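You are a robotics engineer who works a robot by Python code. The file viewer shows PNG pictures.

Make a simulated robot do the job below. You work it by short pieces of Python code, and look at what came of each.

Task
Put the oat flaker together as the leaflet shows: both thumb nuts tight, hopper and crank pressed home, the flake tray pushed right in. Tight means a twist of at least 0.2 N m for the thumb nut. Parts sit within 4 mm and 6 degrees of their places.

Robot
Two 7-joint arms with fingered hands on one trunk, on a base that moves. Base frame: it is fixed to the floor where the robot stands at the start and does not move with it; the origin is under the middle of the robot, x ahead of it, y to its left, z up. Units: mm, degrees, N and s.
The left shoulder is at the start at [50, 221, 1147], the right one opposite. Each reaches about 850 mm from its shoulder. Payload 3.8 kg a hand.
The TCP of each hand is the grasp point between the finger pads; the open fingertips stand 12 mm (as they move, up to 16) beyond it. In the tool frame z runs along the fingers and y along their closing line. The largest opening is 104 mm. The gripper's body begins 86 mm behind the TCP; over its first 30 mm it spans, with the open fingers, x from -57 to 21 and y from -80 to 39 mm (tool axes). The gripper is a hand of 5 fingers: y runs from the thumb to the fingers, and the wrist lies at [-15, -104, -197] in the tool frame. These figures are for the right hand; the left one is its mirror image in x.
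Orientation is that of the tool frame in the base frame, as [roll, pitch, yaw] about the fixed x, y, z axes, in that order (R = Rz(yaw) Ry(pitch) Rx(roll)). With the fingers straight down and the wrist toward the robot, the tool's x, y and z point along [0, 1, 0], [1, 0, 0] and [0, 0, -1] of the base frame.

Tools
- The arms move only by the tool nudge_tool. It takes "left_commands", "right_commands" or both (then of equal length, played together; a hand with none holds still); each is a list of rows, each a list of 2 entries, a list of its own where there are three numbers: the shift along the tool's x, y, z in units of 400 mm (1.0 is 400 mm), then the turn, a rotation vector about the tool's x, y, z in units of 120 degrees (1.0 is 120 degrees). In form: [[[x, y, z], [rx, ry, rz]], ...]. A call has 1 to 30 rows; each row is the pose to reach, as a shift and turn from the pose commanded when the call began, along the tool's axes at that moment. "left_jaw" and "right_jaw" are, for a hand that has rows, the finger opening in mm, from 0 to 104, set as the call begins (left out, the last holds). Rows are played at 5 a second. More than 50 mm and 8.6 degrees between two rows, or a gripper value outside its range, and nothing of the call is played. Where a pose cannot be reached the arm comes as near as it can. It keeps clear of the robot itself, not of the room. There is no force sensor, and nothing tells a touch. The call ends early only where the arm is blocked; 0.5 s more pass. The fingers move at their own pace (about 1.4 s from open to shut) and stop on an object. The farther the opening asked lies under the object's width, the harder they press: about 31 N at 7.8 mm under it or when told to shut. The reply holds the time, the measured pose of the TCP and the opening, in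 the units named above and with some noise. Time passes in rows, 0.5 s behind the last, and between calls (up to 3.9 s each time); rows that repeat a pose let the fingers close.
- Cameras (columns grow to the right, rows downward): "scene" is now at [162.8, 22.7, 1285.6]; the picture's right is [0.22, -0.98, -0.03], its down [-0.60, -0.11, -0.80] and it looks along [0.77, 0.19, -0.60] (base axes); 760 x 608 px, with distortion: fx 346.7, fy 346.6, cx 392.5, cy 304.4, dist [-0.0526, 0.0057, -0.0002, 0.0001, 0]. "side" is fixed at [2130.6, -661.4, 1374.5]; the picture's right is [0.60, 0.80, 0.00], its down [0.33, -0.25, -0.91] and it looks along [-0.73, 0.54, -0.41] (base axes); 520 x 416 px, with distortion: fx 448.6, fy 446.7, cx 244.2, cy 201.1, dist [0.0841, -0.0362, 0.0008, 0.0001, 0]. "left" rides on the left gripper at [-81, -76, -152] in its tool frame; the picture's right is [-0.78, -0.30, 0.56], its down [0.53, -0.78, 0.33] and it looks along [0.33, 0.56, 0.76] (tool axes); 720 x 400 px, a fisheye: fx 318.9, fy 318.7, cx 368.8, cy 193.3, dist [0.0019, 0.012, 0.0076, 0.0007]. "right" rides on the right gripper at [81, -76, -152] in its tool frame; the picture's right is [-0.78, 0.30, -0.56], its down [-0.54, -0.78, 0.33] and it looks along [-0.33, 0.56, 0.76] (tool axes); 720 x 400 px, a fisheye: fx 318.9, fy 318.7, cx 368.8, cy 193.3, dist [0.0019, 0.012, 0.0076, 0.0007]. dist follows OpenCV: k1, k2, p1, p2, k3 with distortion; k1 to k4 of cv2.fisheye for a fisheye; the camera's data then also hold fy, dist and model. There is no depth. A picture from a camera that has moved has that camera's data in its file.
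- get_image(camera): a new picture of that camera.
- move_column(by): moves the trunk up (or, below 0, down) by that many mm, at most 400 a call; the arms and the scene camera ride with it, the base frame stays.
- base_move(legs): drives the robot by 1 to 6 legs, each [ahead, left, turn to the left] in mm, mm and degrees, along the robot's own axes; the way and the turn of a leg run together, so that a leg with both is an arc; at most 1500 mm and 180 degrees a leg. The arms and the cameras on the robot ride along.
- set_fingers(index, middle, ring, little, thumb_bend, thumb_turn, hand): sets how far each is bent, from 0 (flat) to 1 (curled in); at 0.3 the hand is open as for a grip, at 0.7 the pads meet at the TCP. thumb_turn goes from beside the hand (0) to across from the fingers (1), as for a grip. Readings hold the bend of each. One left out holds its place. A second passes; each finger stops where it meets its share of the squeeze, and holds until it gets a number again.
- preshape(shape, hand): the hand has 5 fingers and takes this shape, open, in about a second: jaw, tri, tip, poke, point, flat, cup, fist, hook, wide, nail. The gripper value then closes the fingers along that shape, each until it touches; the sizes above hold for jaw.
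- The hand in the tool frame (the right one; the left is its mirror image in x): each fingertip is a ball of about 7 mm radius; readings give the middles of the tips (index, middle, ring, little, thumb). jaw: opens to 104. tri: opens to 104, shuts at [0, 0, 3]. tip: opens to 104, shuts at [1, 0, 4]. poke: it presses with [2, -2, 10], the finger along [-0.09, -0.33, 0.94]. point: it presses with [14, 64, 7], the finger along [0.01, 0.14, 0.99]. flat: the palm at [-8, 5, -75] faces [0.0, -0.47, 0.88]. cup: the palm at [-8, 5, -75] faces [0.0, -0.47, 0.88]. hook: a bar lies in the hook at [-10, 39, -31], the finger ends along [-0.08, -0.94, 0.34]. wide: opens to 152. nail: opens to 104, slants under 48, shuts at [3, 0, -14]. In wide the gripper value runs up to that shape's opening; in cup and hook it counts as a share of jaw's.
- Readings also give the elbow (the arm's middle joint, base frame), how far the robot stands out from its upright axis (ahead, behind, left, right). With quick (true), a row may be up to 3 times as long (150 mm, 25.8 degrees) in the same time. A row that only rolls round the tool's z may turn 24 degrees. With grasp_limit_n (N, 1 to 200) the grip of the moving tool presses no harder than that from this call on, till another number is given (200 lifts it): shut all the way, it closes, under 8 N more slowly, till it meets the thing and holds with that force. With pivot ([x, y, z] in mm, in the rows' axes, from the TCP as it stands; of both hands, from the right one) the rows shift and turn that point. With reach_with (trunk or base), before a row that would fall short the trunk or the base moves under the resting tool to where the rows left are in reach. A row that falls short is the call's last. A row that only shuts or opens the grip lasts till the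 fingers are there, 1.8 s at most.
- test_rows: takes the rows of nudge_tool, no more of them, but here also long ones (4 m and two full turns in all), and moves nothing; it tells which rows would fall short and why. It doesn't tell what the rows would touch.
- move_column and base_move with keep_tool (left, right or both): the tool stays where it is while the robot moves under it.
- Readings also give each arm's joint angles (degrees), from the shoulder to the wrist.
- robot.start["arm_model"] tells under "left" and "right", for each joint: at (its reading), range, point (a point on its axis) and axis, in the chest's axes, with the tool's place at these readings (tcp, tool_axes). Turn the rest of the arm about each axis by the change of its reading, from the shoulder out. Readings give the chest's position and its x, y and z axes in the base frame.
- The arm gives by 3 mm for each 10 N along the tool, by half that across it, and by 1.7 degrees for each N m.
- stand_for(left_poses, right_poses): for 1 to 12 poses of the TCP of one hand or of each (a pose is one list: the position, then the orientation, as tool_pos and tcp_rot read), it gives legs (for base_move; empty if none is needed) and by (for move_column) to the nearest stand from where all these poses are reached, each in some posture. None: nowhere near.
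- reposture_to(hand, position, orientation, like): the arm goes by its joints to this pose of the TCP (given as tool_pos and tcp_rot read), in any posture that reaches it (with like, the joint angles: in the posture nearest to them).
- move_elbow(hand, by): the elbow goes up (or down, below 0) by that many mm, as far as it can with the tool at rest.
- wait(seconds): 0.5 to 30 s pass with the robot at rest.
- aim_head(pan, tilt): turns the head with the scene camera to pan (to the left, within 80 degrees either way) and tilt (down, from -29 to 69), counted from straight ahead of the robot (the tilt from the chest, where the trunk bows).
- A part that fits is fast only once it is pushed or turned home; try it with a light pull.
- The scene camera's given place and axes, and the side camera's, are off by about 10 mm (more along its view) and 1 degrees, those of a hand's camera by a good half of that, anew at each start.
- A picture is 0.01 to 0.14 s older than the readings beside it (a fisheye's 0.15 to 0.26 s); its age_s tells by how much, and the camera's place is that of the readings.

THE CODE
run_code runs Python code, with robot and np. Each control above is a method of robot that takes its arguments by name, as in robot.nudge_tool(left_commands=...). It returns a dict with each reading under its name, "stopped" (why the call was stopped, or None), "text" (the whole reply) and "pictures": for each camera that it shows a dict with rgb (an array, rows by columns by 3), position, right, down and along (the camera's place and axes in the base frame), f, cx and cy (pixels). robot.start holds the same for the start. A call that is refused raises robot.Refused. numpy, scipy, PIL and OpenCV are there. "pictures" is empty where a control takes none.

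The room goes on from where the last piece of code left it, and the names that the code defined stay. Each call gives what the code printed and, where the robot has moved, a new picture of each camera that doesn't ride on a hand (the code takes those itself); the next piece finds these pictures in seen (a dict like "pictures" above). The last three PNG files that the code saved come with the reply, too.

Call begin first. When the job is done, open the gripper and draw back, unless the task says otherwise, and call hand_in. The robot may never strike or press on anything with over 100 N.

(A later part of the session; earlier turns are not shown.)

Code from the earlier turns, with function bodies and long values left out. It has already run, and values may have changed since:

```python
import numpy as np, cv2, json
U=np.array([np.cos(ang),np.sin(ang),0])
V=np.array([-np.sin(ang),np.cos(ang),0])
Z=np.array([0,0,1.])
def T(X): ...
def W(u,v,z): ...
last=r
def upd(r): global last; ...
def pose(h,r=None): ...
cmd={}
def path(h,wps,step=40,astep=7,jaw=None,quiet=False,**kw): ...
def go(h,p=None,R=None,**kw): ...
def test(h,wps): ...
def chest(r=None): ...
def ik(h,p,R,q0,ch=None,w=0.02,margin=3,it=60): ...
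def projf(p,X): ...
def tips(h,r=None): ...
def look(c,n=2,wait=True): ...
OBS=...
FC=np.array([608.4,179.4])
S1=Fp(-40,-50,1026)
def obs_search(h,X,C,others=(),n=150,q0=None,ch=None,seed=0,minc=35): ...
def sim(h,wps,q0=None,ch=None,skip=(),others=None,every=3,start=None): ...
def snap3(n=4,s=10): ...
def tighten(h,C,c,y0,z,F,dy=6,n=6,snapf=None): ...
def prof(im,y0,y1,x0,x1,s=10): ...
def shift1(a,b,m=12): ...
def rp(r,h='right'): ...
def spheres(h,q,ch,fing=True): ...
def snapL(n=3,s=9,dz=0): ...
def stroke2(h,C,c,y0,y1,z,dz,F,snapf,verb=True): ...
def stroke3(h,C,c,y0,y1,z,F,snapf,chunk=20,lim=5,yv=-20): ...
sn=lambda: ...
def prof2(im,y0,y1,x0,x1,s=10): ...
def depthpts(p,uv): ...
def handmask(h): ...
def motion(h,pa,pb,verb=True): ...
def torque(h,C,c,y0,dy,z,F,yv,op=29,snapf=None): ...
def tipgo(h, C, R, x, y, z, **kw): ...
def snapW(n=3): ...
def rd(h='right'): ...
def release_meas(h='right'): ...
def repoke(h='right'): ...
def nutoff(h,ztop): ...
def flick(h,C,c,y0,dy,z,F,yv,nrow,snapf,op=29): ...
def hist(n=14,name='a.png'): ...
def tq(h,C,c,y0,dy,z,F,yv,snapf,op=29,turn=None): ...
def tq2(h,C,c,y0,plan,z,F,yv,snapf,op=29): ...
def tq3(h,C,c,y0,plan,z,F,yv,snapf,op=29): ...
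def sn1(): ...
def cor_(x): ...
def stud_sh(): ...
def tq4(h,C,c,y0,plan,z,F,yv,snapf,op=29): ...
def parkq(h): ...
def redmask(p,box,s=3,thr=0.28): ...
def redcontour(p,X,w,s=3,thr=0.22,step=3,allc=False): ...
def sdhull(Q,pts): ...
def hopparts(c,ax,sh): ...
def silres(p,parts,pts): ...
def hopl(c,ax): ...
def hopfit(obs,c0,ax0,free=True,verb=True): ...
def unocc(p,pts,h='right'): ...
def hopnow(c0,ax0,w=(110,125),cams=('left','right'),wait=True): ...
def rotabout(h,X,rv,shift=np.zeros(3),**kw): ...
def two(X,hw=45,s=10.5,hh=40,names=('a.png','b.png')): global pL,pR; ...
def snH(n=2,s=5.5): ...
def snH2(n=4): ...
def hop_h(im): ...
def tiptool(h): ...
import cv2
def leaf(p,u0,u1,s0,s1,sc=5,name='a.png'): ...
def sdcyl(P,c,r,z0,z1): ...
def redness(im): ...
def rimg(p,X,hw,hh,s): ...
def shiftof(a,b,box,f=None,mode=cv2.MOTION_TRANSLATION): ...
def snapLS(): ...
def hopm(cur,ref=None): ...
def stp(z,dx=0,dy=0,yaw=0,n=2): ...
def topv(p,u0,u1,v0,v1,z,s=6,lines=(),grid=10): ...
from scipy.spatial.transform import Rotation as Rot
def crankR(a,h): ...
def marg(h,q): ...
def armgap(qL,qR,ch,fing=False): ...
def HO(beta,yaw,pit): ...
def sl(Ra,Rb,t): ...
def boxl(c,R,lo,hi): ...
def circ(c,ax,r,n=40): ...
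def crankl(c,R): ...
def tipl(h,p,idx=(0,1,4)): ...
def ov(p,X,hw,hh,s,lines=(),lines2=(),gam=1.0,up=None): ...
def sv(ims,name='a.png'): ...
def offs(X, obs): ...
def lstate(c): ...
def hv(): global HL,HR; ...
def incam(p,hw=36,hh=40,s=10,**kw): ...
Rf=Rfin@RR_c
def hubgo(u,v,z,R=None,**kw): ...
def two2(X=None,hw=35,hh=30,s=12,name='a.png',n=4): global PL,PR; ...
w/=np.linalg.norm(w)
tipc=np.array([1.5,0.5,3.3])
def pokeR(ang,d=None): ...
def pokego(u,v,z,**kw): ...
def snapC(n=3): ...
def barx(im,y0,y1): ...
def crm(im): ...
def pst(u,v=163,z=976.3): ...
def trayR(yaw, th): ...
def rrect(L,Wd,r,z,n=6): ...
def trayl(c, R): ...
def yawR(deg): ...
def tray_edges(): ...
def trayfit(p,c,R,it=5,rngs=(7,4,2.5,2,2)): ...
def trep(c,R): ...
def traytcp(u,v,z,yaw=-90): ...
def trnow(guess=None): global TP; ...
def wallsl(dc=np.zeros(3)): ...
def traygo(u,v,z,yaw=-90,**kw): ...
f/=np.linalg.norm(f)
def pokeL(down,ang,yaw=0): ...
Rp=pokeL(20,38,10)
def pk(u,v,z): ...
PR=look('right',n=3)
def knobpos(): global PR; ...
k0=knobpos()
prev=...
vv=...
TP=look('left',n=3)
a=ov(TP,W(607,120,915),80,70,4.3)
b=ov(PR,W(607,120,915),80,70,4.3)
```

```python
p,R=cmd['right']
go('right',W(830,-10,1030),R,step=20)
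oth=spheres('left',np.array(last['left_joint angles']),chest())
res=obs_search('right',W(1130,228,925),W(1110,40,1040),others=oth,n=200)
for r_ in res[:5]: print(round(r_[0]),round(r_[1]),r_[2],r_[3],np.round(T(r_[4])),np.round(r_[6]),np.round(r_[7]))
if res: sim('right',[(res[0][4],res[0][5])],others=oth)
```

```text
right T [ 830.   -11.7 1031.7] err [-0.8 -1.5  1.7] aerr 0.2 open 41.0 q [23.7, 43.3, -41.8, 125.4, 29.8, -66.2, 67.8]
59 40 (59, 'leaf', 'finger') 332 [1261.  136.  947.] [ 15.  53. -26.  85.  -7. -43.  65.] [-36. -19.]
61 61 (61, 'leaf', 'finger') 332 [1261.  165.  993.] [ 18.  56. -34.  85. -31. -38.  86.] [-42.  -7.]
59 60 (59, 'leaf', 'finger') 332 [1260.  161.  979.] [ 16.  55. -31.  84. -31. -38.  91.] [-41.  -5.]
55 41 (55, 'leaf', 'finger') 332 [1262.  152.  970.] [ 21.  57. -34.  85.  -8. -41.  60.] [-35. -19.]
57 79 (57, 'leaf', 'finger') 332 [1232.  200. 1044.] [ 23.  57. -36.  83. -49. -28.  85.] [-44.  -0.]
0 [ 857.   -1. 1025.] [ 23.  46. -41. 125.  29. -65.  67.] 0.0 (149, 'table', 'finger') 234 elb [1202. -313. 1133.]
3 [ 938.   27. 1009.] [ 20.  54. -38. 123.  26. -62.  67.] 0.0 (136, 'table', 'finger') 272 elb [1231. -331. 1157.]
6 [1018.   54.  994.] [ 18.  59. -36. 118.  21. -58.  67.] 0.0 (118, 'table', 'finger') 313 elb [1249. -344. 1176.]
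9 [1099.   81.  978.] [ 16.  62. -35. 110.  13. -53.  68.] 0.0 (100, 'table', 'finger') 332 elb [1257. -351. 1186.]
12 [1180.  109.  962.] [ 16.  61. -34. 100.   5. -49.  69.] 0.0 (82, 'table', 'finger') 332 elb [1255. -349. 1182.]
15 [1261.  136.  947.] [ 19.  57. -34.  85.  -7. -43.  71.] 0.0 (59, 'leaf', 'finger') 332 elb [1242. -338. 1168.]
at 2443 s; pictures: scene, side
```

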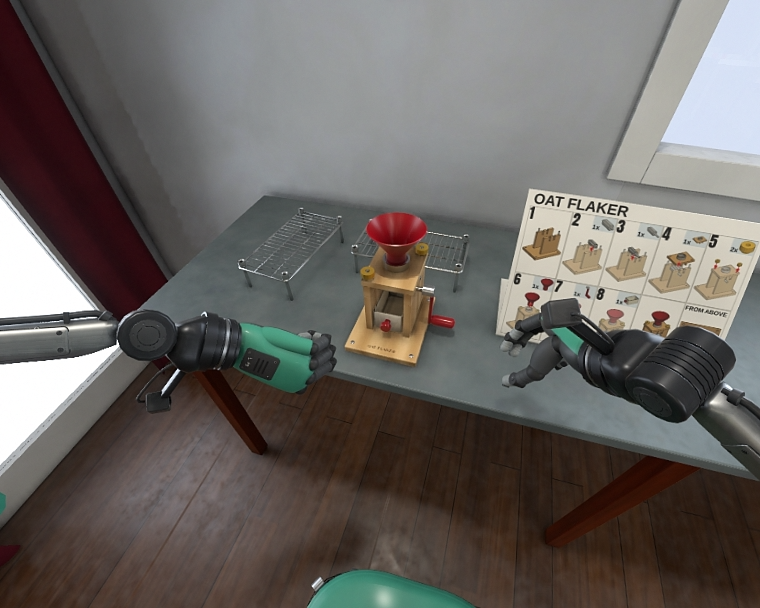

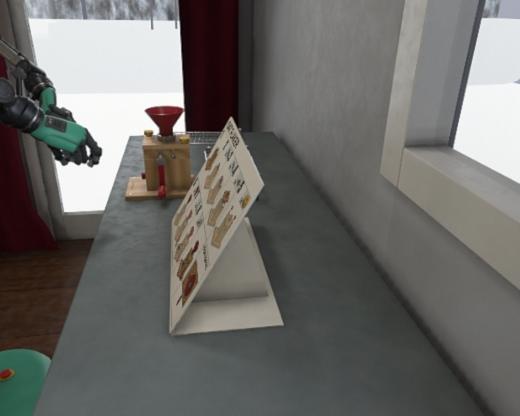

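```python
go('right',res[0][4]-15*V+5*Z,res[0][5],step=30)
PL=look('right',n=5)
nrm=np.cross(U,W(0,343,1130)-W(0,193,861)); nrm/=np.linalg.norm(nrm)
upL=(W(0,343,1130)-W(0,193,861)); upL/=np.linalg.norm(upL)
s=6; xs=np.arange(990,1250,1/s); ys=np.arange(140,0,-1/s); XX,YY=np.meshgrid(xs,ys)
P=W(0,193,861)+XX[...,None]*U+YY[...,None]*upL
px=projf(PL,P.reshape(-1,3)).reshape(XX.shape+(2,)).astype(np.float32)
im=cv2.remap(np.ascontiguousarray(PL['rgb']).astype(np.uint8),px[...,0],px[...,1],cv2.INTER_CUBIC)
sv(im,'a.png')
PS=look('scene',n=5)
sv(ov(PS,W(620,160,970),140,140,3),'b.png')
```

```text
right T [1261.7  118.3  953.1] err [-0.6 -3.   1.3] aerr 0.2 open 41.0 q [15.1, 60.9, -33.1, 90.1, -6.2, -44.2, 73.7]
at 2448 s; pictures: scene, side, a.png, b.png
```

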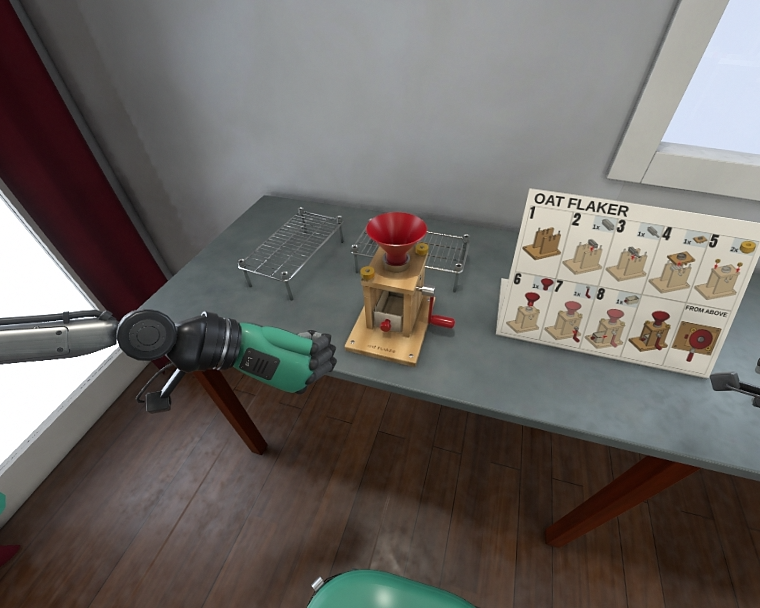

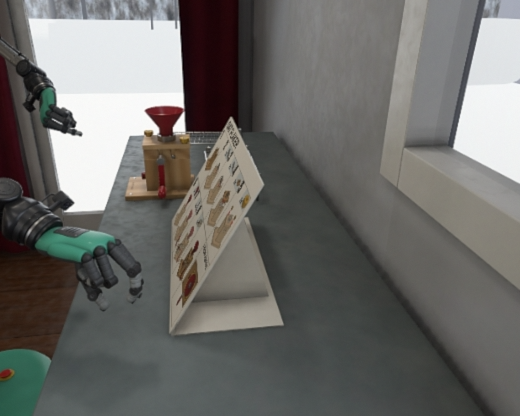

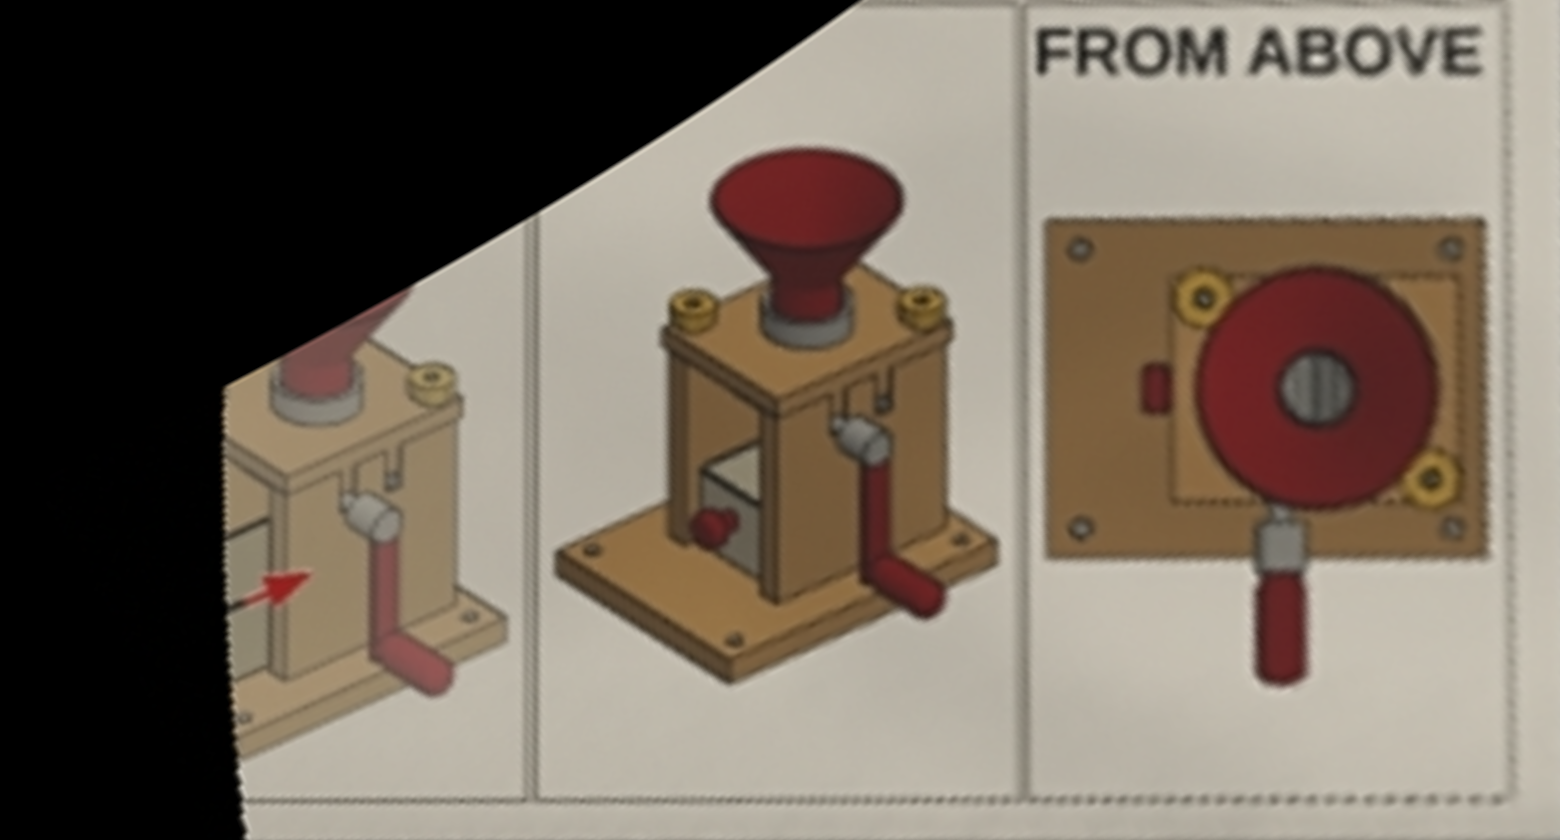

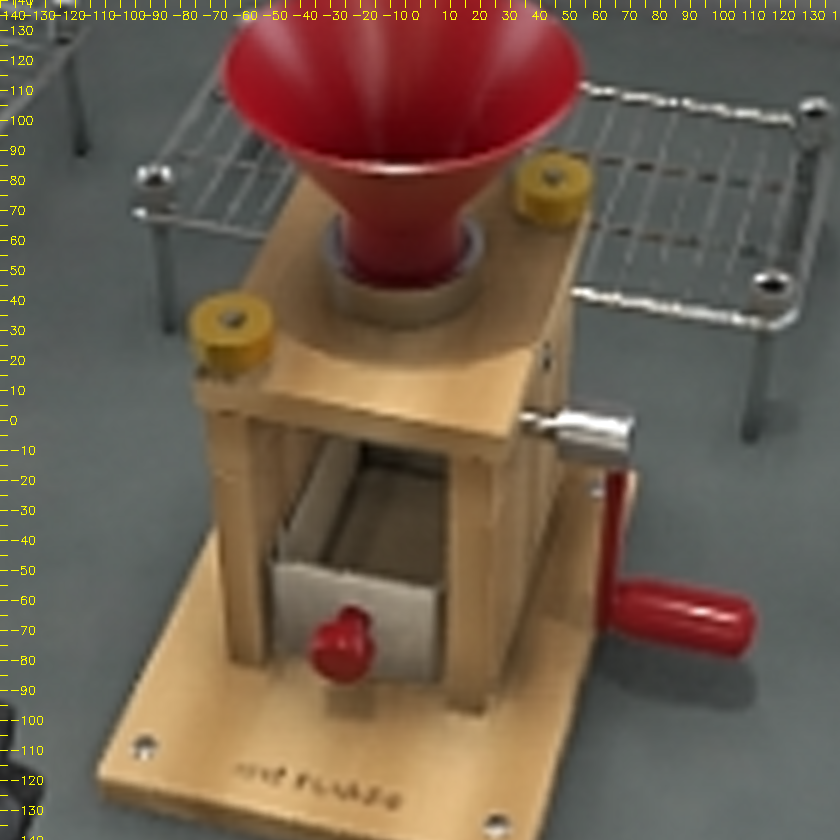

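```python
go('right',W(950,-20,1030),Rf,step=30)
names=[k for k,v in globals().items() if callable(v) and getattr(v,'__module__',None)==go.__module__ and hasattr(v,'__code__')]
print(names)
```

```text
right T [ 948.4  -22.9 1032.5] err [-2.8 -1.8  2.5] aerr 0.1 open 41.0 q [14.7, 71.8, -33.1, 129.1, 47.7, -45.7, 65.2]
['save', 'Kmat', 'camR', 'ray', 'proj', 'onz', 'tri', 'T', 'W', 'upd', 'pose', 'sync', 'mkrows', 'rel', 'path', 'go', 'test', 'img', 'rpose', 'leg_to', 'drive', 'turn', 'RT', 'grab', 'rodr', 'orth', 'chest', 'fk', 'ik', 'qmargin', 'iks', 'eul', 'repost', 'warp', 'projf', 'cor', 'gray', 'subpix', 'match', 'BA', 'tips', 'show', 'look', 'tT', 'add', 'fpt', 'a_', 'c_', 'onplane', 'toRob', 'robR', 'fromRob', 'b_', 'l_', 'sdbox', 'sdleaf', 'spheres', 'clear', 'chest_at', 'RG', 'vstand', 'jaw', 'shape', 'st', 'elbow', 'cyl', 'roller', 'dirv', 'fine', 'flk', 'inhand', 'views', 'creep', 'k_', 'goto_rel', 'tcp_for', 'settle', 'k2', 'k3', 's2', 'lp', 'lidm', 'lidnow', 'studs', 'Fp', 'jointfit', 'lidpt', 'Lp', 'Sp', 'park', 'crop', 'nutm', 'toolcam', 'holepx', 'yawrange', 'gl', 'campose', 'obs_search', 'sim', 'rect', 'rpx', 'snap', 'twist', 'snap2', 'snap3', 'stroke', 'tighten', 'prof', 'shift1', 'hopm', 'rp', '_sph', 'snapL', 'stroke2', 'stroke3', 'sn', 'prof2', 'depthpts', 'handmask', 'motion', 'torque', 'tipgo', 'snapW', 'rd', 'release_meas', 'repoke', 'nutoff', 'flick', 'hist', 'tq', 'tq2', 'tq3', 'sn1', 'cor_', 'stud_sh', 'tq4', 'parkq', 'redmask', 'redcontour', 'sdhull', 'hopparts', 'silres', 'hopl', 'hopfit', 'hopnow', 'unocc', 'rotabout', 'two', 'snH', 'snH2', 'hop_h', 'tiptool', 'leaf', 'sdcyl', 'stp', 'redness', 'rimg', 'shiftof', 'snapLS', 'topv', 'crankR', 'marg', 'armgap', 'pk', 'HO', 'sl', 'boxl', 'circ', 'crankl', 'tipl', 'ov', 'sv', 'offs', 'lstate',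 'hv', 'incam', 'hubgo', 'two2', 'pokeR', 'pokego', 'snapC', 'barx', 'crm', 'pst', 'trayR', 'rrect', 'trayl', 'yawR', 'tray_edges', 'trayfit', 'trep', 'traytcp', 'trnow', 'wallsl', 'traygo', 'fn', 'pokeL', 'trayobs', 'knobpos']
at 2451 s; pictures: scene, side
```

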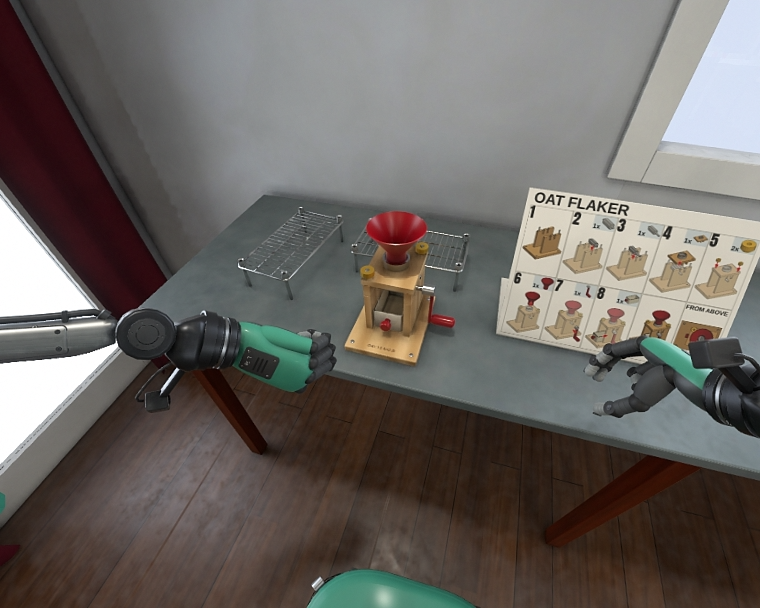

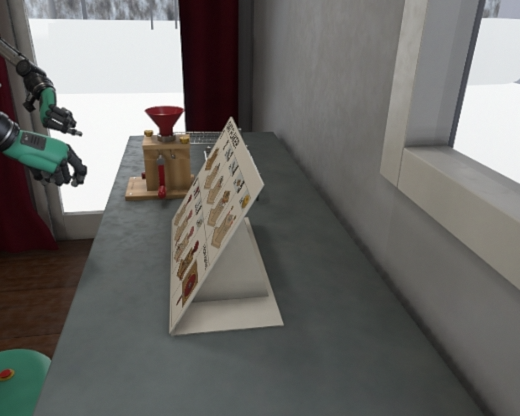

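```python
print('S1',np.round(T(S1),1))
N1=W(568,129,1021)
def pokeRR(down,ang,yaw=0):
    dh=V*np.cos(np.radians(yaw))-U*np.sin(np.radians(yaw))
    d=dh*np.cos(np.radians(down))-Z*np.sin(np.radians(down))
    e=np.cross(dh,Z); upv=np.cross(e,d)
    ww=np.cos(np.radians(ang))*e+np.sin(np.radians(ang))*upv
    return np.column_stack([d,ww,np.cross(d,ww)])@np.column_stack([f,w,np.cross(f,w)]).T
tipcr=np.array(tipc)
qr=np.array(last['right_joint angles'])
for down,ang,yaw in [(10,30,0),(10,15,0),(10,30,-15),(15,15,-15),(10,0,-10),(10,45,0)]:
    Rq=pokeRR(down,ang,yaw); pe=W(556,112,1021)-Rq@tipcr
    q,er=ik('right',pe,Rq,qr,chest())
    print(down,ang,yaw,np.round(q),round(er,2),'wrist',np.round(T(pe+Rq@np.array([-15,-104,-197]))),'cam',np.round(T(pe+Rq@np.array([81,-76,-152]))),'knuckles',np.round([T(pe+Rq@np.array(k)) for k in [(-11,20,-20),(-28,18,-28),(-43,15,-40)]]).tolist())
```

```text
S1 [ 568.4  129.4 1026. ]
10 30 0 [  77.    3. -107.   71.   10.  -15.  -10.] 0.03 wrist [ 702.  -24. 1129.] cam [ 695.  -18. 1020.] knuckles [[541.0, 87.0, 1036.0], [539.0, 85.0, 1055.0], [541.0, 79.0, 1073.0]]
10 15 0 [ 56.   6. -84.  71. -19.  -9.  -2.] 0.02 wrist [ 718.  -31. 1089.] cam [684. -24. 985.] knuckles [[544.0, 88.0, 1040.0], [547.0, 86.0, 1058.0], [553.0, 80.0, 1076.0]]
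10 30 -15 [ 65.  -1. -93.  71.   5. -35. -16.] 0.02 wrist [ 662.  -57. 1129.] cam [ 657.  -50. 1020.] knuckles [[535.0, 92.0, 1036.0], [533.0, 90.0, 1055.0], [533.0, 84.0, 1073.0]]
15 15 -15 [ 56.   1. -85.  72. -18. -29.   3.] 0.02 wrist [ 678.  -61. 1101.] cam [644. -55. 997.] knuckles [[539.0, 93.0, 1042.0], [542.0, 92.0, 1060.0], [546.0, 86.0, 1078.0]]
10 0 -10 [ 52.   2. -88.  67. -65. -28.  50.] 0.05 wrist [ 695.  -65. 1046.] cam [638. -46. 954.] knuckles [[544.0, 90.0, 1042.0], [552.0, 86.0, 1059.0], [560.0, 78.0, 1075.0]]
10 45 0 [ 72.   0. -94.  68.  48. -30. -65.] 0.06 wrist [ 675.  -18. 1163.] cam [ 697.  -12. 1056.] knuckles [[539.0, 86.0, 1032.0], [533.0, 84.0, 1050.0], [529.0, 78.0, 1068.0]]
at 2451 s; pictures: none, as the robot has not moved
```

```python
Rq=pokeRR(10,22,-5)
def pr(u,v,z): return W(u,v,z)-Rq@tipcr
qe,er=ik('right',pr(556,112,1021),Rq,qr,chest()); othR=spheres('right',qe,chest())
best=[]
for C in [(465,130,1050),(470,165,1055),(460,95,1050),(440,130,1060)]:
    res=obs_search('left',W(568,125,1021),W(*C),others=othR,n=160)
    for r_ in res[:3]: print(C,round(r_[0]),round(r_[1]),r_[2],r_[3],np.round(T(r_[4])),np.round(r_[6]),np.round(r_[7]))
    best.append(res[:3])
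```

```text
(465, 130, 1050) 16 124 (56, 'table', 'finger') 16 [572. -31. 988.] [  74.   39. -119.   46.  -18.   93. -137.] [ 43. -18.]
(465, 130, 1050) 9 136 (28, 'table', 'finger') 9 [578.  -7. 951.] [  79.   45. -118.   61.  -30.   73. -117.] [44.  3.]
(465, 130, 1050) 7 134 (37, 'table', 'finger') 7 [594.  -3. 968.] [  65.   42. -100.   50.  -28.   82. -135.] [ 35. -11.]
(470, 165, 1055) 4 122 (39, 'table', 'finger') 4 [558.   5. 966.] [  78.   29. -131.   32.  -16.   93. -135.] [35.  2.]
(470, 165, 1055) 4 143 (20, 'table', 'finger') 4 [589.  42. 946.] [  63.   26.  -92.   22.  -37.   89. -146.] [25.  5.]
(470, 165, 1055) 0 132 (19, 'table', 'finger') 0 [585.  40. 944.] [  70.   32. -109.   35.  -26.   81. -138.] [26.  8.]
(460, 95, 1050) 19 89 (21, 'hopper', 'finger') 19 [ 640.  125. 1140.] [  46.   15.   -1.   49.  106. -104. -164.] [39. -0.]
(460, 95, 1050) 18 89 (40, 'hopper', 'finger') 18 [ 613.  158. 1167.] [  43.   13.    8.   52.  107.  -96. -164.] [ 43. -15.]
(460, 95, 1050) 23 126 (23, 'table', 'finger') 23 [601. -12. 950.] [  74.   51. -115.   69.  -20.   61. -132.] [ 45. -12.]
(440, 130, 1060) 21 116 (69, 'table', 'finger') 21 [ 549.  -31. 1001.] [  80.   39. -131.   45.  -10.   95. -138.] [ 43. -18.]
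(440, 130, 1060) 20 133 (21, 'table', 'finger') 20 [562.  17. 943.] [  79.   47. -119.   60.  -27.   65. -124.] [39.  6.]
(440, 130, 1060) 19 130 (25, 'table', 'finger') 19 [559.  12. 946.] [  85.   46. -128.   62.  -24.   65. -120.] [41.  8.]
at 2451 s; pictures: none, as the robot has not moved
```

```python
for down,ang,yaw in [(10,60,0),(10,75,0),(10,90,0),(5,75,-10),(15,75,10),(10,75,20)]:
    Rq=pokeRR(down,ang,yaw); pe=W(556,112,1021)-Rq@tipcr
    q,er=ik('right',pe,Rq,np.array([72,0,-94,68,48,-30,-65.]),chest())
    print(down,ang,yaw,np.round(q),round(er,2),'wrist',np.round(T(pe+Rq@np.array([-15,-104,-197]))),'cam',np.round(T(pe+Rq@np.array([81,-76,-152]))),'knuckles',np.round([T(pe+Rq@np.array(k)) for k in [(-11,20,-20),(-28,18,-28),(-43,15,-40)]]).tolist())
print([j['range'] for j in robot.start['arm_model']['right']['joints']] if 'joints' in robot.start['arm_model']['right'] else robot.start['arm_model']['right'].keys())
```

```text
10 60 0 [ 76.  -7. -95.  60.  59. -43. -78.] 0.01 wrist [ 641.  -13. 1190.] cam [ 688.   -5. 1091.] knuckles [[538.0, 86.0, 1027.0], [527.0, 83.0, 1043.0], [520.0, 77.0, 1060.0]]
10 75 0 [ 77. -17. -94.  48.  62. -55. -91.] 0.02 wrist [ 601.  -10. 1207.] cam [ 671.    0. 1124.] knuckles [[538.0, 85.0, 1023.0], [524.0, 81.0, 1035.0], [513.0, 75.0, 1050.0]]
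10 90 0 [ 75. -20. -90.  45.  56. -65. -99.] 19.84 wrist [ 557.   -9. 1213.] cam [ 646.    5. 1150.] knuckles [[539.0, 84.0, 1018.0], [523.0, 80.0, 1027.0], [509.0, 73.0, 1038.0]]
5 75 -10 [ 73. -20. -90.  47.  45. -60. -78.] 2.91 wrist [ 576.  -31. 1195.] cam [ 649.  -26. 1113.] knuckles [[533.0, 88.0, 1020.0], [519.0, 86.0, 1032.0], [507.0, 81.0, 1046.0]]
15 75 10 [  76.  -16.  -88.   45.   71.  -57. -111.] 0.03 wrist [ 618.   16. 1217.] cam [ 687.   31. 1133.] knuckles [[543.0, 82.0, 1025.0], [530.0, 78.0, 1038.0], [519.0, 71.0, 1053.0]]
10 75 20 [  76.  -10.  -90.   53.   72.  -52. -119.] 0.02 wrist [ 640.   13. 1207.] cam [ 703.   46. 1124.] knuckles [[548.0, 80.0, 1023.0], [536.0, 72.0, 1035.0], [528.0, 62.0, 1050.0]]
dict_keys(['at', 'range', 'point', 'axis', 'slides', 'tcp', 'tool_axes'])
at 2451 s; pictures: none, as the robot has not moved
```

```python
sim('left',[(W(330,-60,1060),cmd['left'][1])],every=4)
go('left',W(330,-60,1060),None,step=30)
upd(robot.preshape(shape='poke',hand='right')); upd(robot.wait(seconds=1.5))
Rq=pokeRR(10,63,0)
othL=spheres('left',np.array(last['left_joint angles']),chest())
wps=[(W(760,-20,1060),sl(Rf,Rq,0.5)),(pr(570,20,1035),Rq),(pr(557,80,1021),Rq)]
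sim('right',wps,others=othL,every=3)
print(test('right',wps))
```

```text
0 [ 531.  -62. 1028.] [  53.   96.  -84.  129.  124.  -17. -143.] 0.0 (158, 'table', 'finger')  elb [ 273. -441. 1327.]
4 [ 416.  -61. 1046.] [  69.  104.  -95.  115.  147.  -37. -168.] 0.0 (174, 'table', 'finger')  elb [ 277. -483. 1337.]
7 [ 330.  -60. 1060.] [ 100.  106. -116.  100.  141.  -55. -168.] 0.0 (187, 'table', 'finger')  elb [ 280. -496. 1302.]
left T [ 329.6  -58.5 1060.5] err [0.4 1.5 0.5] aerr 0.2 open 0.0 q [84.7, 104.9, -104.0, 100.7, 147.1, -53.1, -170.8]
0 [ 934.  -20. 1032.] [ 20.  69. -36. 129.  47. -48.  59.] 0.0 (157, 'table', 'finger') 332 elb [1272. -353. 1211.]
3 [ 887.  -20. 1040.] [ 29.  60. -44. 130.  42. -56.  43.] 0.0 (168, 'table', 'finger') 332 elb [1246. -320. 1182.]
6 [ 839.  -20. 1048.] [ 37.  51. -52. 128.  38. -61.  28.] 0.0 (176, 'flaker', 'finger') 315 elb [1214. -281. 1165.]
9 [ 792.  -20. 1055.] [ 45.  42. -60. 126.  36. -65.  13.] 0.0 (145, 'flaker', 'finger') 289 elb [1178. -243. 1161.]
12 [ 744.  -17. 1058.] [ 53.  33. -68. 121.  35. -67.  -2.] 0.0 (122, 'flaker', 'finger') 278 elb [1138. -208. 1167.]
15 [ 697.   -7. 1053.] [ 59.  25. -75. 113.  35. -66. -18.] 0.0 (107, 'flaker', 'finger') 246 elb [1096. -179. 1179.]
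18 [ 649.    2. 1047.] [ 65.  16. -82. 104.  38. -64. -34.] 0.0 (101, 'flaker', 'finger') 204 elb [1052. -159. 1197.]
21 [ 601.   11. 1041.] [ 70.   7. -87.  94.  41. -61. -52.] 0.0 (87, 'flaker', 'finger') 164 elb [1005. -147. 1217.]
24 [ 565.   38. 1033.] [ 73.  -1. -91.  81.  46. -57. -68.] 0.0 (58, 'flaker', 'finger') 142 elb [ 966. -146. 1230.]
26 [ 557.   78. 1024.] [ 73.  -5. -90.  69.  50. -52. -76.] 0.0 (19, 'flaker', 'finger') 150 elb [ 944. -150. 1230.]
every row is in reach
right fingertips at the last pose, as now bent (base frame): [[930.0, -172.0, 1022.0], [910.0, -206.0, 1054.0], [900.0, -204.0, 1070.0], [891.0, -202.0, 1081.0], [920.0, -210.0, 1042.0]]
at 2457 s; pictures: scene, side
```

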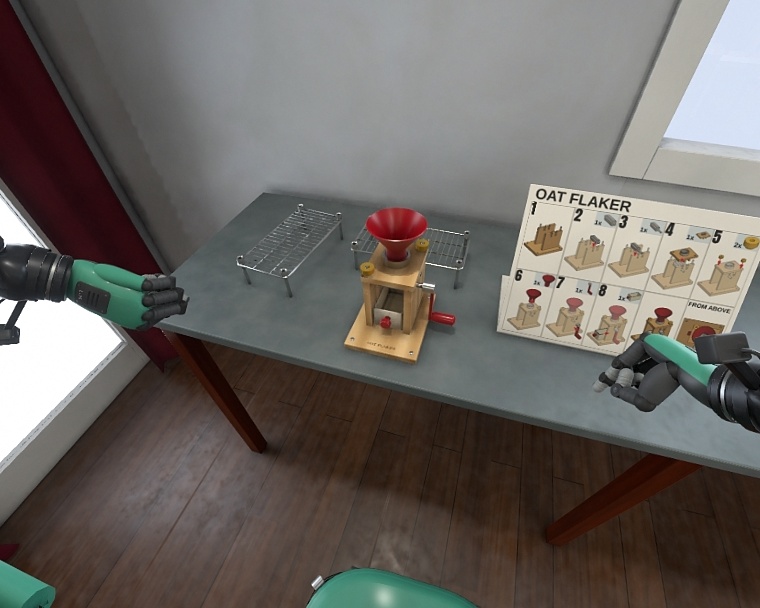

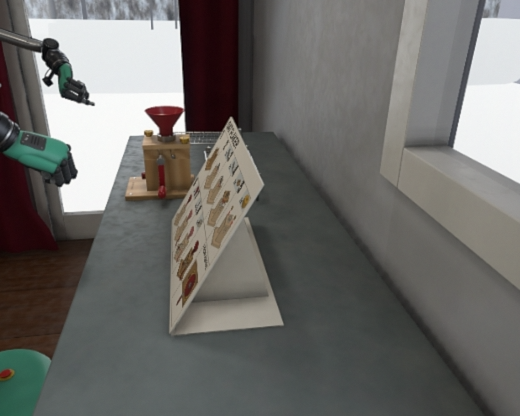

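```python
path('right',wps[:2],step=25)
go('right',pr(557,80,1021),Rq,step=12)
PR=look('right',n=4)
print('tip',np.round(T(tips('right')[0]),1),last['right_bend'],'elbow',np.round(T(last['right_elbow'])))
th=np.linspace(0,2*np.pi,40)
def nutl(c): return [np.array([c+13.2*(np.cos(t)*U+np.sin(t)*V)+dz*Z for t in th]) for dz in (0,-10)]
a=ov(PR,W(562,110,1021),50,50,7,nutl(S1))
sv([a],'a.png'); sv(PR['rgb'].astype(np.uint8),'b.png')
```

```text
right T [ 570.6   17.  1037.9] err [ 0.6 -1.1  0.1] aerr 0.3 open 0.0 q [73.0, 0.7, -90.6, 86.7, 44.2, -59.7, -64.3]
right T [ 556.4   79.8 1023.5] err [ 0.9  2.  -0.3] aerr 0.3 open 0.0 q [72.6, -5.1, -89.2, 68.9, 50.2, -52.4, -76.1]
tip [ 558.7   82.6 1020.7] [0.71, 0.93, 0.95, 0.96, 1.0, 1.0] elbow [ 943. -151. 1228.]
at 2464 s; pictures: scene, side, a.png, b.png
```

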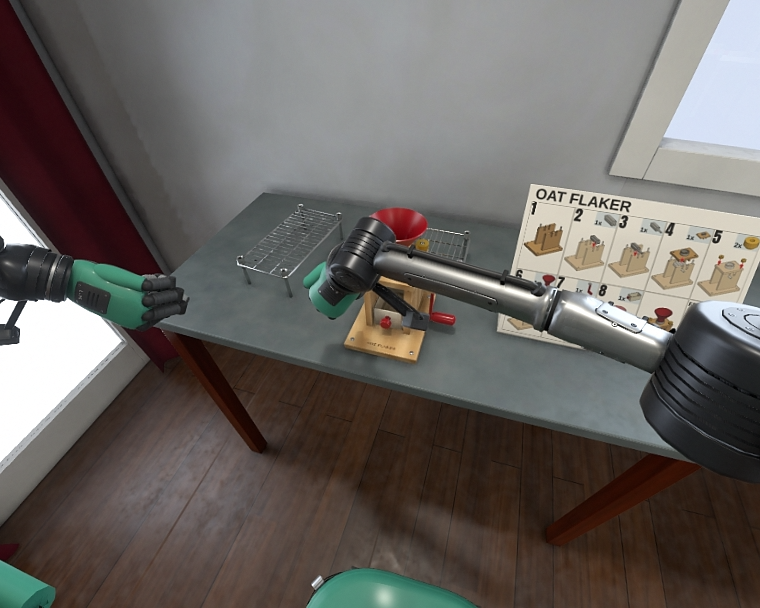

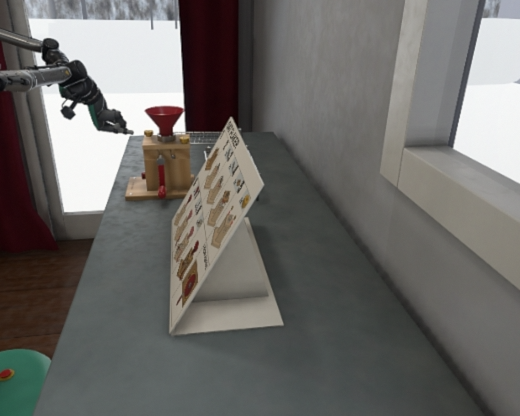

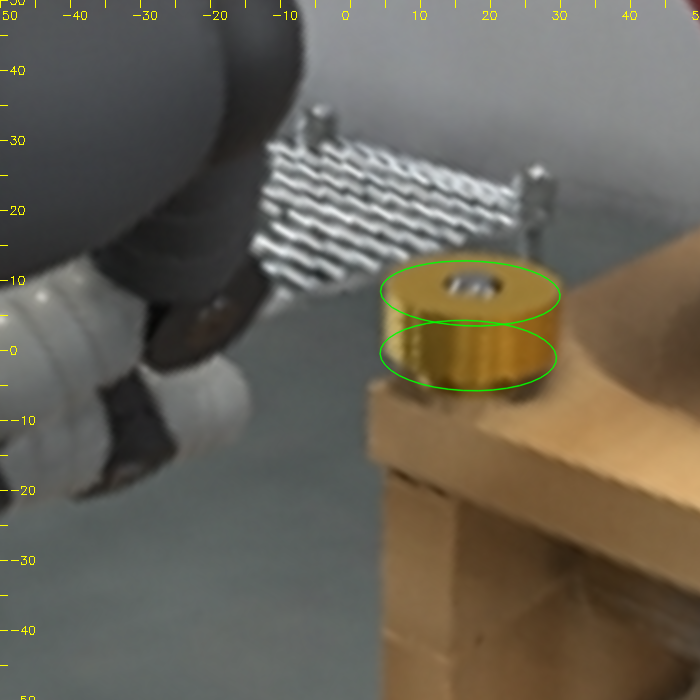

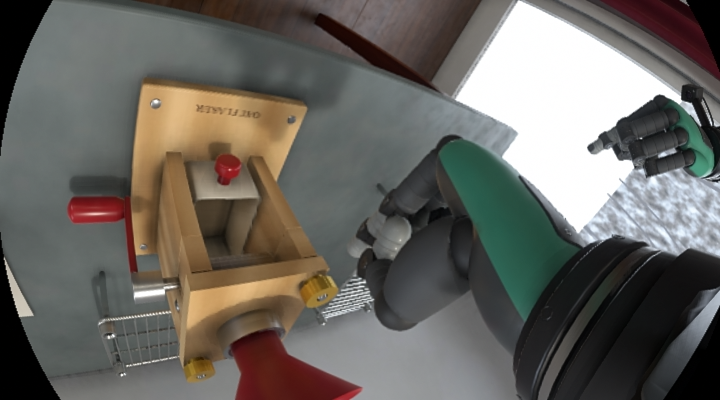

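```python
PA0=PR
go('right',pr(556.5,98,1021),Rq,step=6)
PA1=look('right',n=4)
go('right',pr(556.5,107,1021),Rq,step=4)
PA2=look('right',n=4)
print('tip',np.round(T(tips('right')[0]),1))
a=ov(PA2,W(562,120,1021),35,35,10,nutl(S1),tipl('right',PA2,[0]))
sv([a],'a.png')
```

```text
right T [ 555.8   95.6 1024.1] err [-0.2  0.1  0.3] aerr 0.2 open 0.0 q [72.8, -6.7, -88.4, 63.9, 52.4, -50.9, -79.9]
right T [ 555.1  103.6 1023.9] err [-1.4 -0.5  0.1] aerr 0.2 open 0.0 q [72.9, -7.6, -87.9, 61.3, 53.5, -50.2, -82.0]
tip [ 557.5  106.2 1021.3]
at 2468 s; pictures: scene, side, a.png
```

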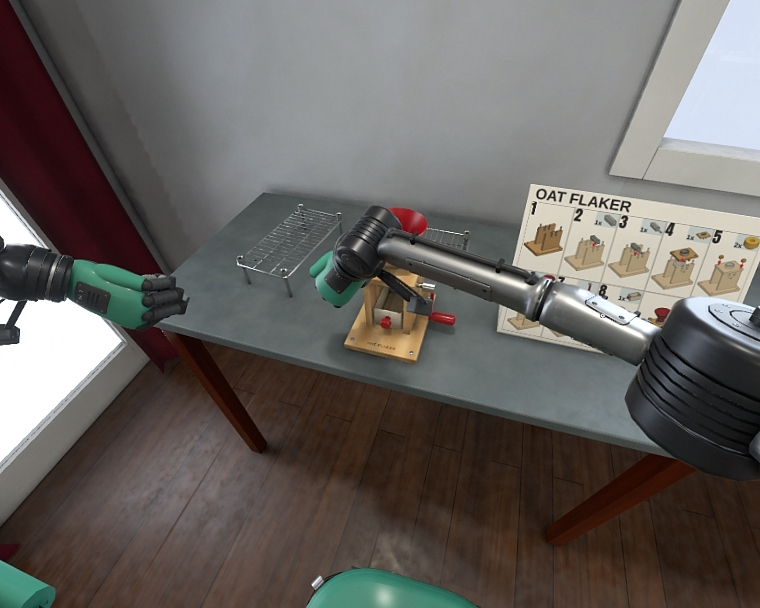

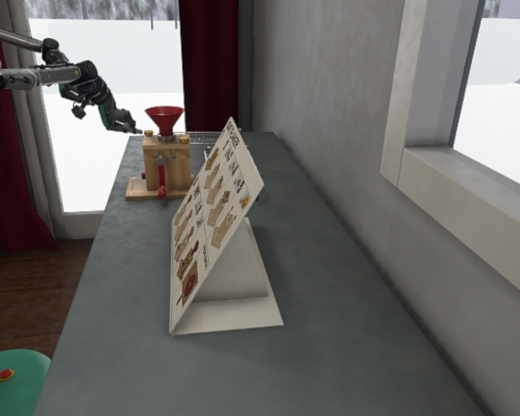

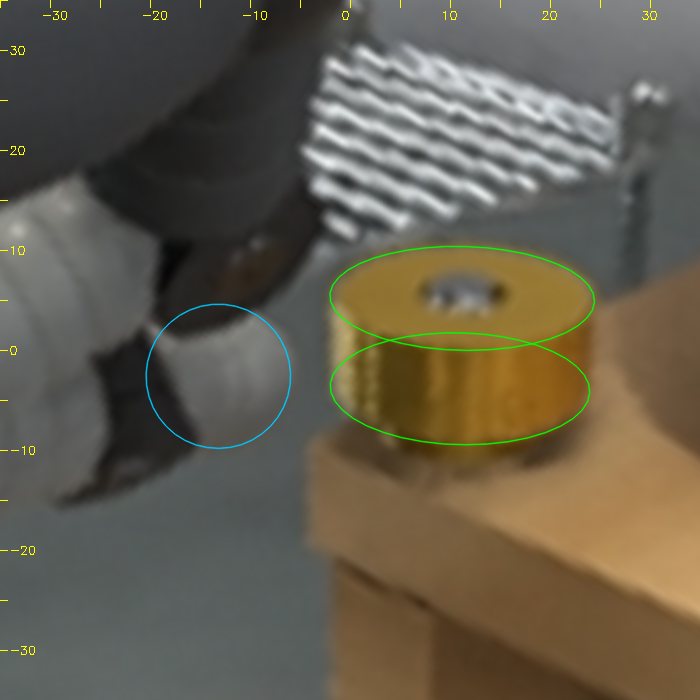

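```python
from scipy.optimize import least_squares
def g8(p): return cv2.cvtColor(np.clip(p['rgb'],0,255).astype(np.uint8),cv2.COLOR_RGB2GRAY)
REF=PA2; pREF=pr(556.5,107,1021); pRr,RRr=pose('right')
mk=np.zeros((400,720),np.uint8)
Pq=[W(535,60,876),W(683,60,876),W(683,254,876),W(535,254,876),W(557,115,1026),W(660,115,1011),W(660,244,1011),W(557,244,1011),W(535,60,858),W(683,60,858)]
hull=cv2.convexHull(projf(REF,np.array(Pq)).astype(np.int32)); cv2.fillConvexPoly(mk,hull,255); mk=cv2.dilate(mk,np.ones((9,9),np.uint8)); mk&=handmask('right')
pts=cv2.goodFeaturesToTrack(g8(REF),80,0.02,5,mask=mk).reshape(-1,2)
X3=depthpts(REF,pts)
XT=np.array([T(x) for x in X3])
# drop hopper, tray, crank (no depth model), and nut 1 itself
hop=redmask(REF) if False else None
rgb=REF['rgb'].astype(float); red=((rgb[...,0]>1.9*rgb[...,1])&(rgb[...,0]>60)).astype(np.uint8); red=cv2.dilate(red,np.ones((13,13),np.uint8))
ok=np.array([not red[int(y),int(x)] for x,y in pts])&~((abs(XT[:,0]-FC[0])<33)&(abs(XT[:,1]-116.4)<1)&(XT[:,2]<995))&(np.linalg.norm(pts-projf(REF,(S1-6*Z)[None])[0],axis=1)>26)
pts,X3=pts[ok],X3[ok]
def handat(p,init=np.zeros(3)):
    def cam(x):
        Rr=Rot.from_rotvec(np.radians(x[3:])).as_matrix(); q=dict(REF)
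        q['position']=pRr+x[:3]+Rr@(REF['position']-pRr)
        for k in ('right','down','along'): q[k]=Rr@REF[k]
        return q
    x0=np.r_[init,0,0,0]; g=projf(cam(x0),X3).astype(np.float32)
    n,stt,_=cv2.calcOpticalFlowPyrLK(g8(REF),g8(p),pts.astype(np.float32),g.copy(),winSize=(11,11),maxLevel=1,flags=cv2.OPTFLOW_USE_INITIAL_FLOW)
    s_=stt.ravel()>0
    r=least_squares(lambda x:(projf(cam(x),X3[s_])-n[s_]).ravel(),x0,loss='cauchy',f_scale=0.3)
    handat.cam=cam(r.x); handat.cam['rgb']=p['rgb']
    return r.x[:3],r.x[3:],np.median(abs(r.fun))
def uvz(x): return np.array([x@U,x@V,x[2]])
np.set_printoptions(precision=2,suppress=True)
print(len(pts))
for p_,d_ in [(PA1,-9),(PA0,-27)]:
    t_,r_,e_=handat(p_,d_*V); print(uvz(t_),r_,e_)
im=REF['rgb'].astype(np.uint8).copy()
for x,y in pts: cv2.circle(im,(int(x),int(y)),2,(0,255,0),-1)
sv(cv2.resize(im[40:400,40:440],None,fx=2,fy=2),'a.png')
```

```text
57
[ 0.18 -8.79 -0.06] [-0.03 -0.02  0.08] 0.2124560974327494
[  1.7  -25.49  -0.18] [ 0.09 -0.07  0.02] 0.39880912119603096
at 2468 s; pictures: a.png
```

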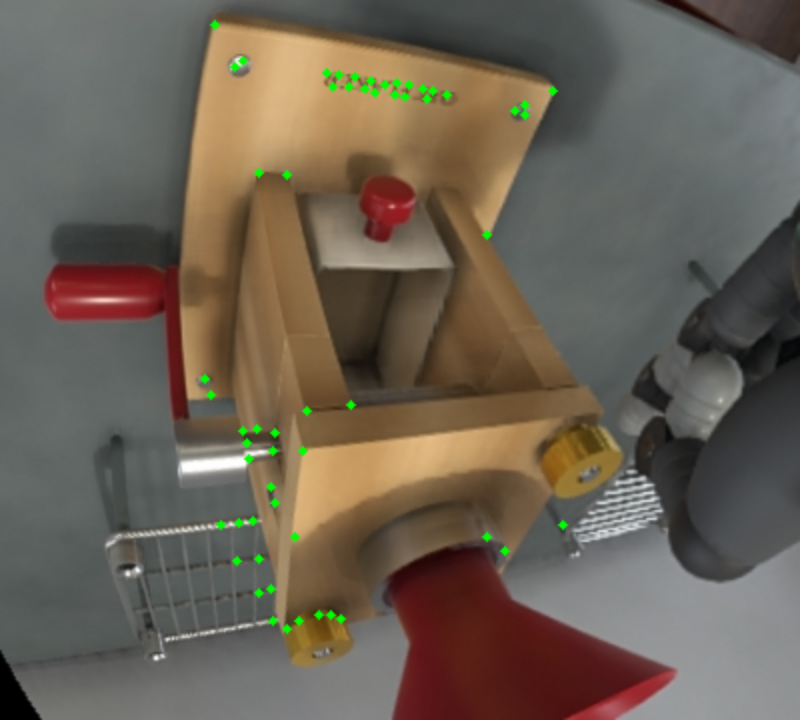

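```python
Cm=Rq@np.diag([.15,.15,.3])@Rq.T; Km=np.linalg.inv(Cm)
tip0=np.array(tips('right')[0]); tipT0=np.array(last['right_fingertips'][0])
tipREF=pRr+RRr@tipT0
def nutside(cam):
    # unwrap the nut's side as seen from cam: angle (deg, CCW from -V) x height
    an=np.radians(np.arange(-25,110,0.5)); zz=np.arange(-3,-10,-0.5)
    P=S1+13.2*(np.sin(an)[None,:,None]*U-np.cos(an)[None,:,None]*V)+zz[:,None,None]*Z
    px=projf(cam,P.reshape(-1,3)).reshape(len(zz),len(an),2).astype(np.float32)
    return cv2.remap(cam['rgb'].astype(np.float32),px[...,0],px[...,1],cv2.INTER_CUBIC)
NS=[nutside(REF)]; IMS=[]; lastt=np.zeros(3)
def meas(tag=''):
    global lastt
    p=look('right',n=4); t_,r_,e_=handat(p,lastt); lastt=t_
    give=(cmd['right'][0]-pREF)-t_; F=Km@give
    tipn=pRr+t_+Rot.from_rotvec(np.radians(r_)).as_matrix()@RRr@np.array(last['right_fingertips'][0])
    rel_=uvz(tipn-S1); n=rel_[:2]/np.linalg.norm(rel_[:2]); Fu=uvz(F); tq_=-(13.2*(n[0]*Fu[1]-n[1]*Fu[0]))/1000
    print(tag,'give',uvz(give),'F',Fu.round(1),'tip rel',rel_.round(1),'d',round(np.linalg.norm(rel_[:2]),1),'CW torque %.3f'%tq_,'rot',r_,'res %.2f'%e_,last['right_fingertips'][0],last['stopped'])
    NS.append(nutside(handat.cam)); IMS.append(ov(handat.cam,W(562,122,1021),28,25,8,nutl(S1)))
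def shown(n=3):
    top=np.hstack(IMS[-n:]); b=np.vstack([cv2.resize(np.clip(a,0,255).astype(np.uint8),(top.shape[1],36)) for a in NS[-10:]])
    sv(np.vstack([top,b]),'a.png')
P0=pr(556.3,112.8,1020)
go('right',pr(556.3,111,1020),Rq,step=2,quiet=True); meas('free')
for F_ in (10,20):
    go('right',P0+Cm@V*F_,Rq,step=1,quiet=True); meas(F_)
shown()
```

```text
free give [-1.16  0.77  0.11] F [-7.4  2.9  2. ] tip rel [ -9.9 -19.9  -5.8] d 22.3 CW torque 0.104 rot [-0.06 -0.06 -0.1 ] res 0.14 [2.8, -0.9, 3.2] None
10 give [-0.47  0.89  0.61] F [-2.9  4.3  5. ] tip rel [-10.8 -15.6  -6.9] d 19.0 CW torque 0.064 rot [-0.06 -0.02 -0.08] res 0.12 [2.8, -0.9, 3.2] None
20 give [-0.04  1.02  0.62] F [0.  5.  5.1] tip rel [-13.2 -13.6  -8.6] d 19.0 CW torque 0.046 rot [-0.05  0.02  0.02] res 0.15 [2.1, 1.1, 3.5] None
at 2472 s; pictures: scene, side, a.png
```

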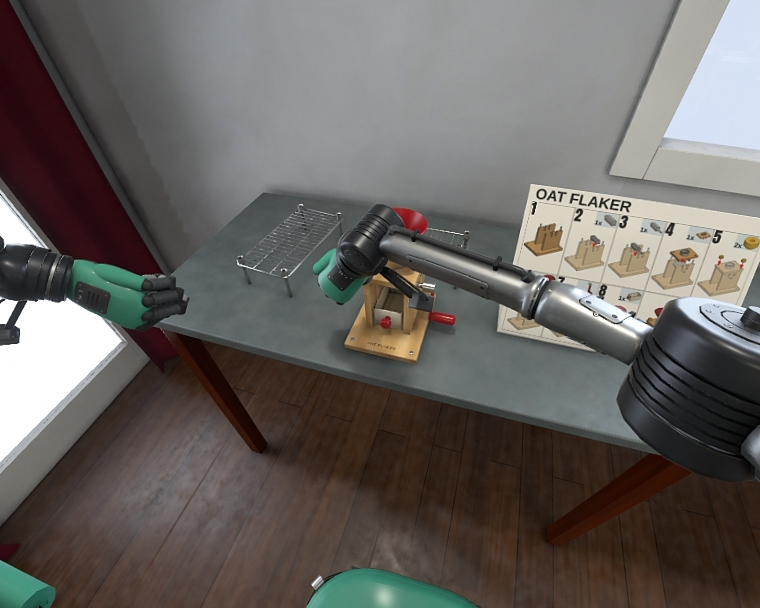

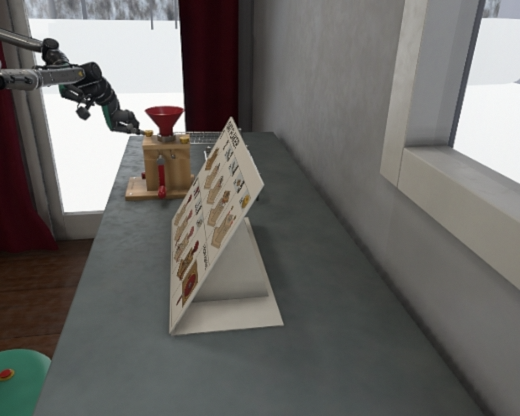

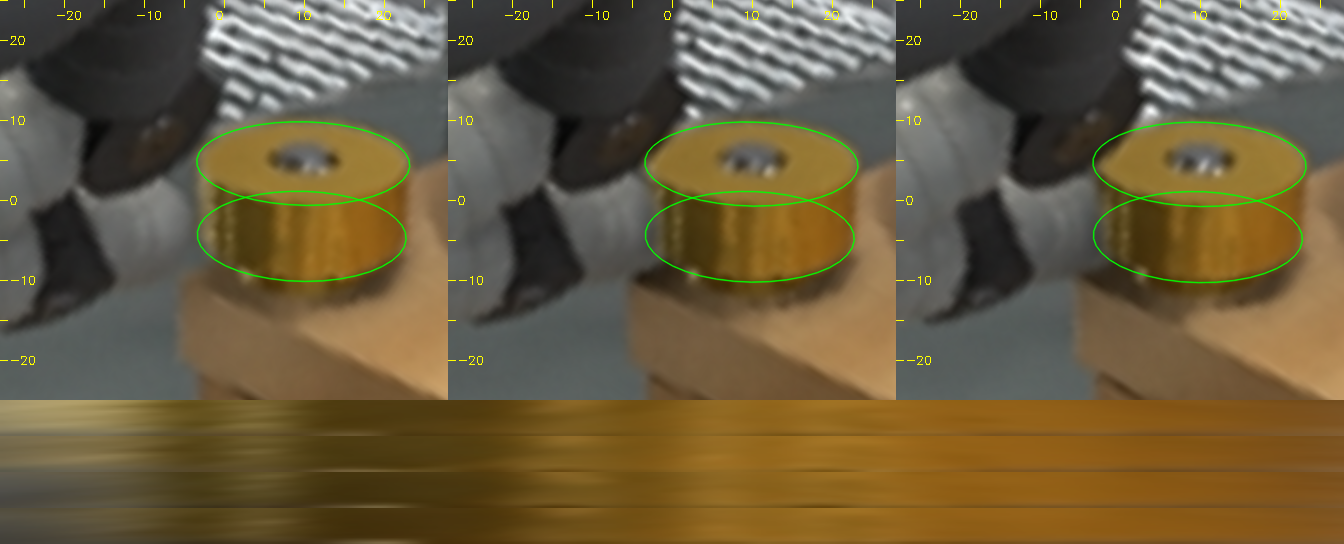

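```python
go('right',pr(556.5,107,1021),Rq,step=1.5,quiet=True); meas('back')
PB=handat.cam
def hp(a):
    g=a.mean((0,2)); return g-cv2.GaussianBlur(g[None],(0,0),8)[0]
import matplotlib
```

```text
back give [-1.15  0.2  -0.37] F [-7.5 -0.1 -1.6] tip rel [ -9.8 -23.2  -4.7] d 25.2 CW torque 0.090 rot [-0.01  0.01  0.01] res 0.16 [3.0, -0.7, 3.5] None
Traceback (most recent call last):
  File "code301", line 6, in <module>
    import matplotlib
ModuleNotFoundError: No module named 'matplotlib'
at 2474 s; pictures: scene, side
```

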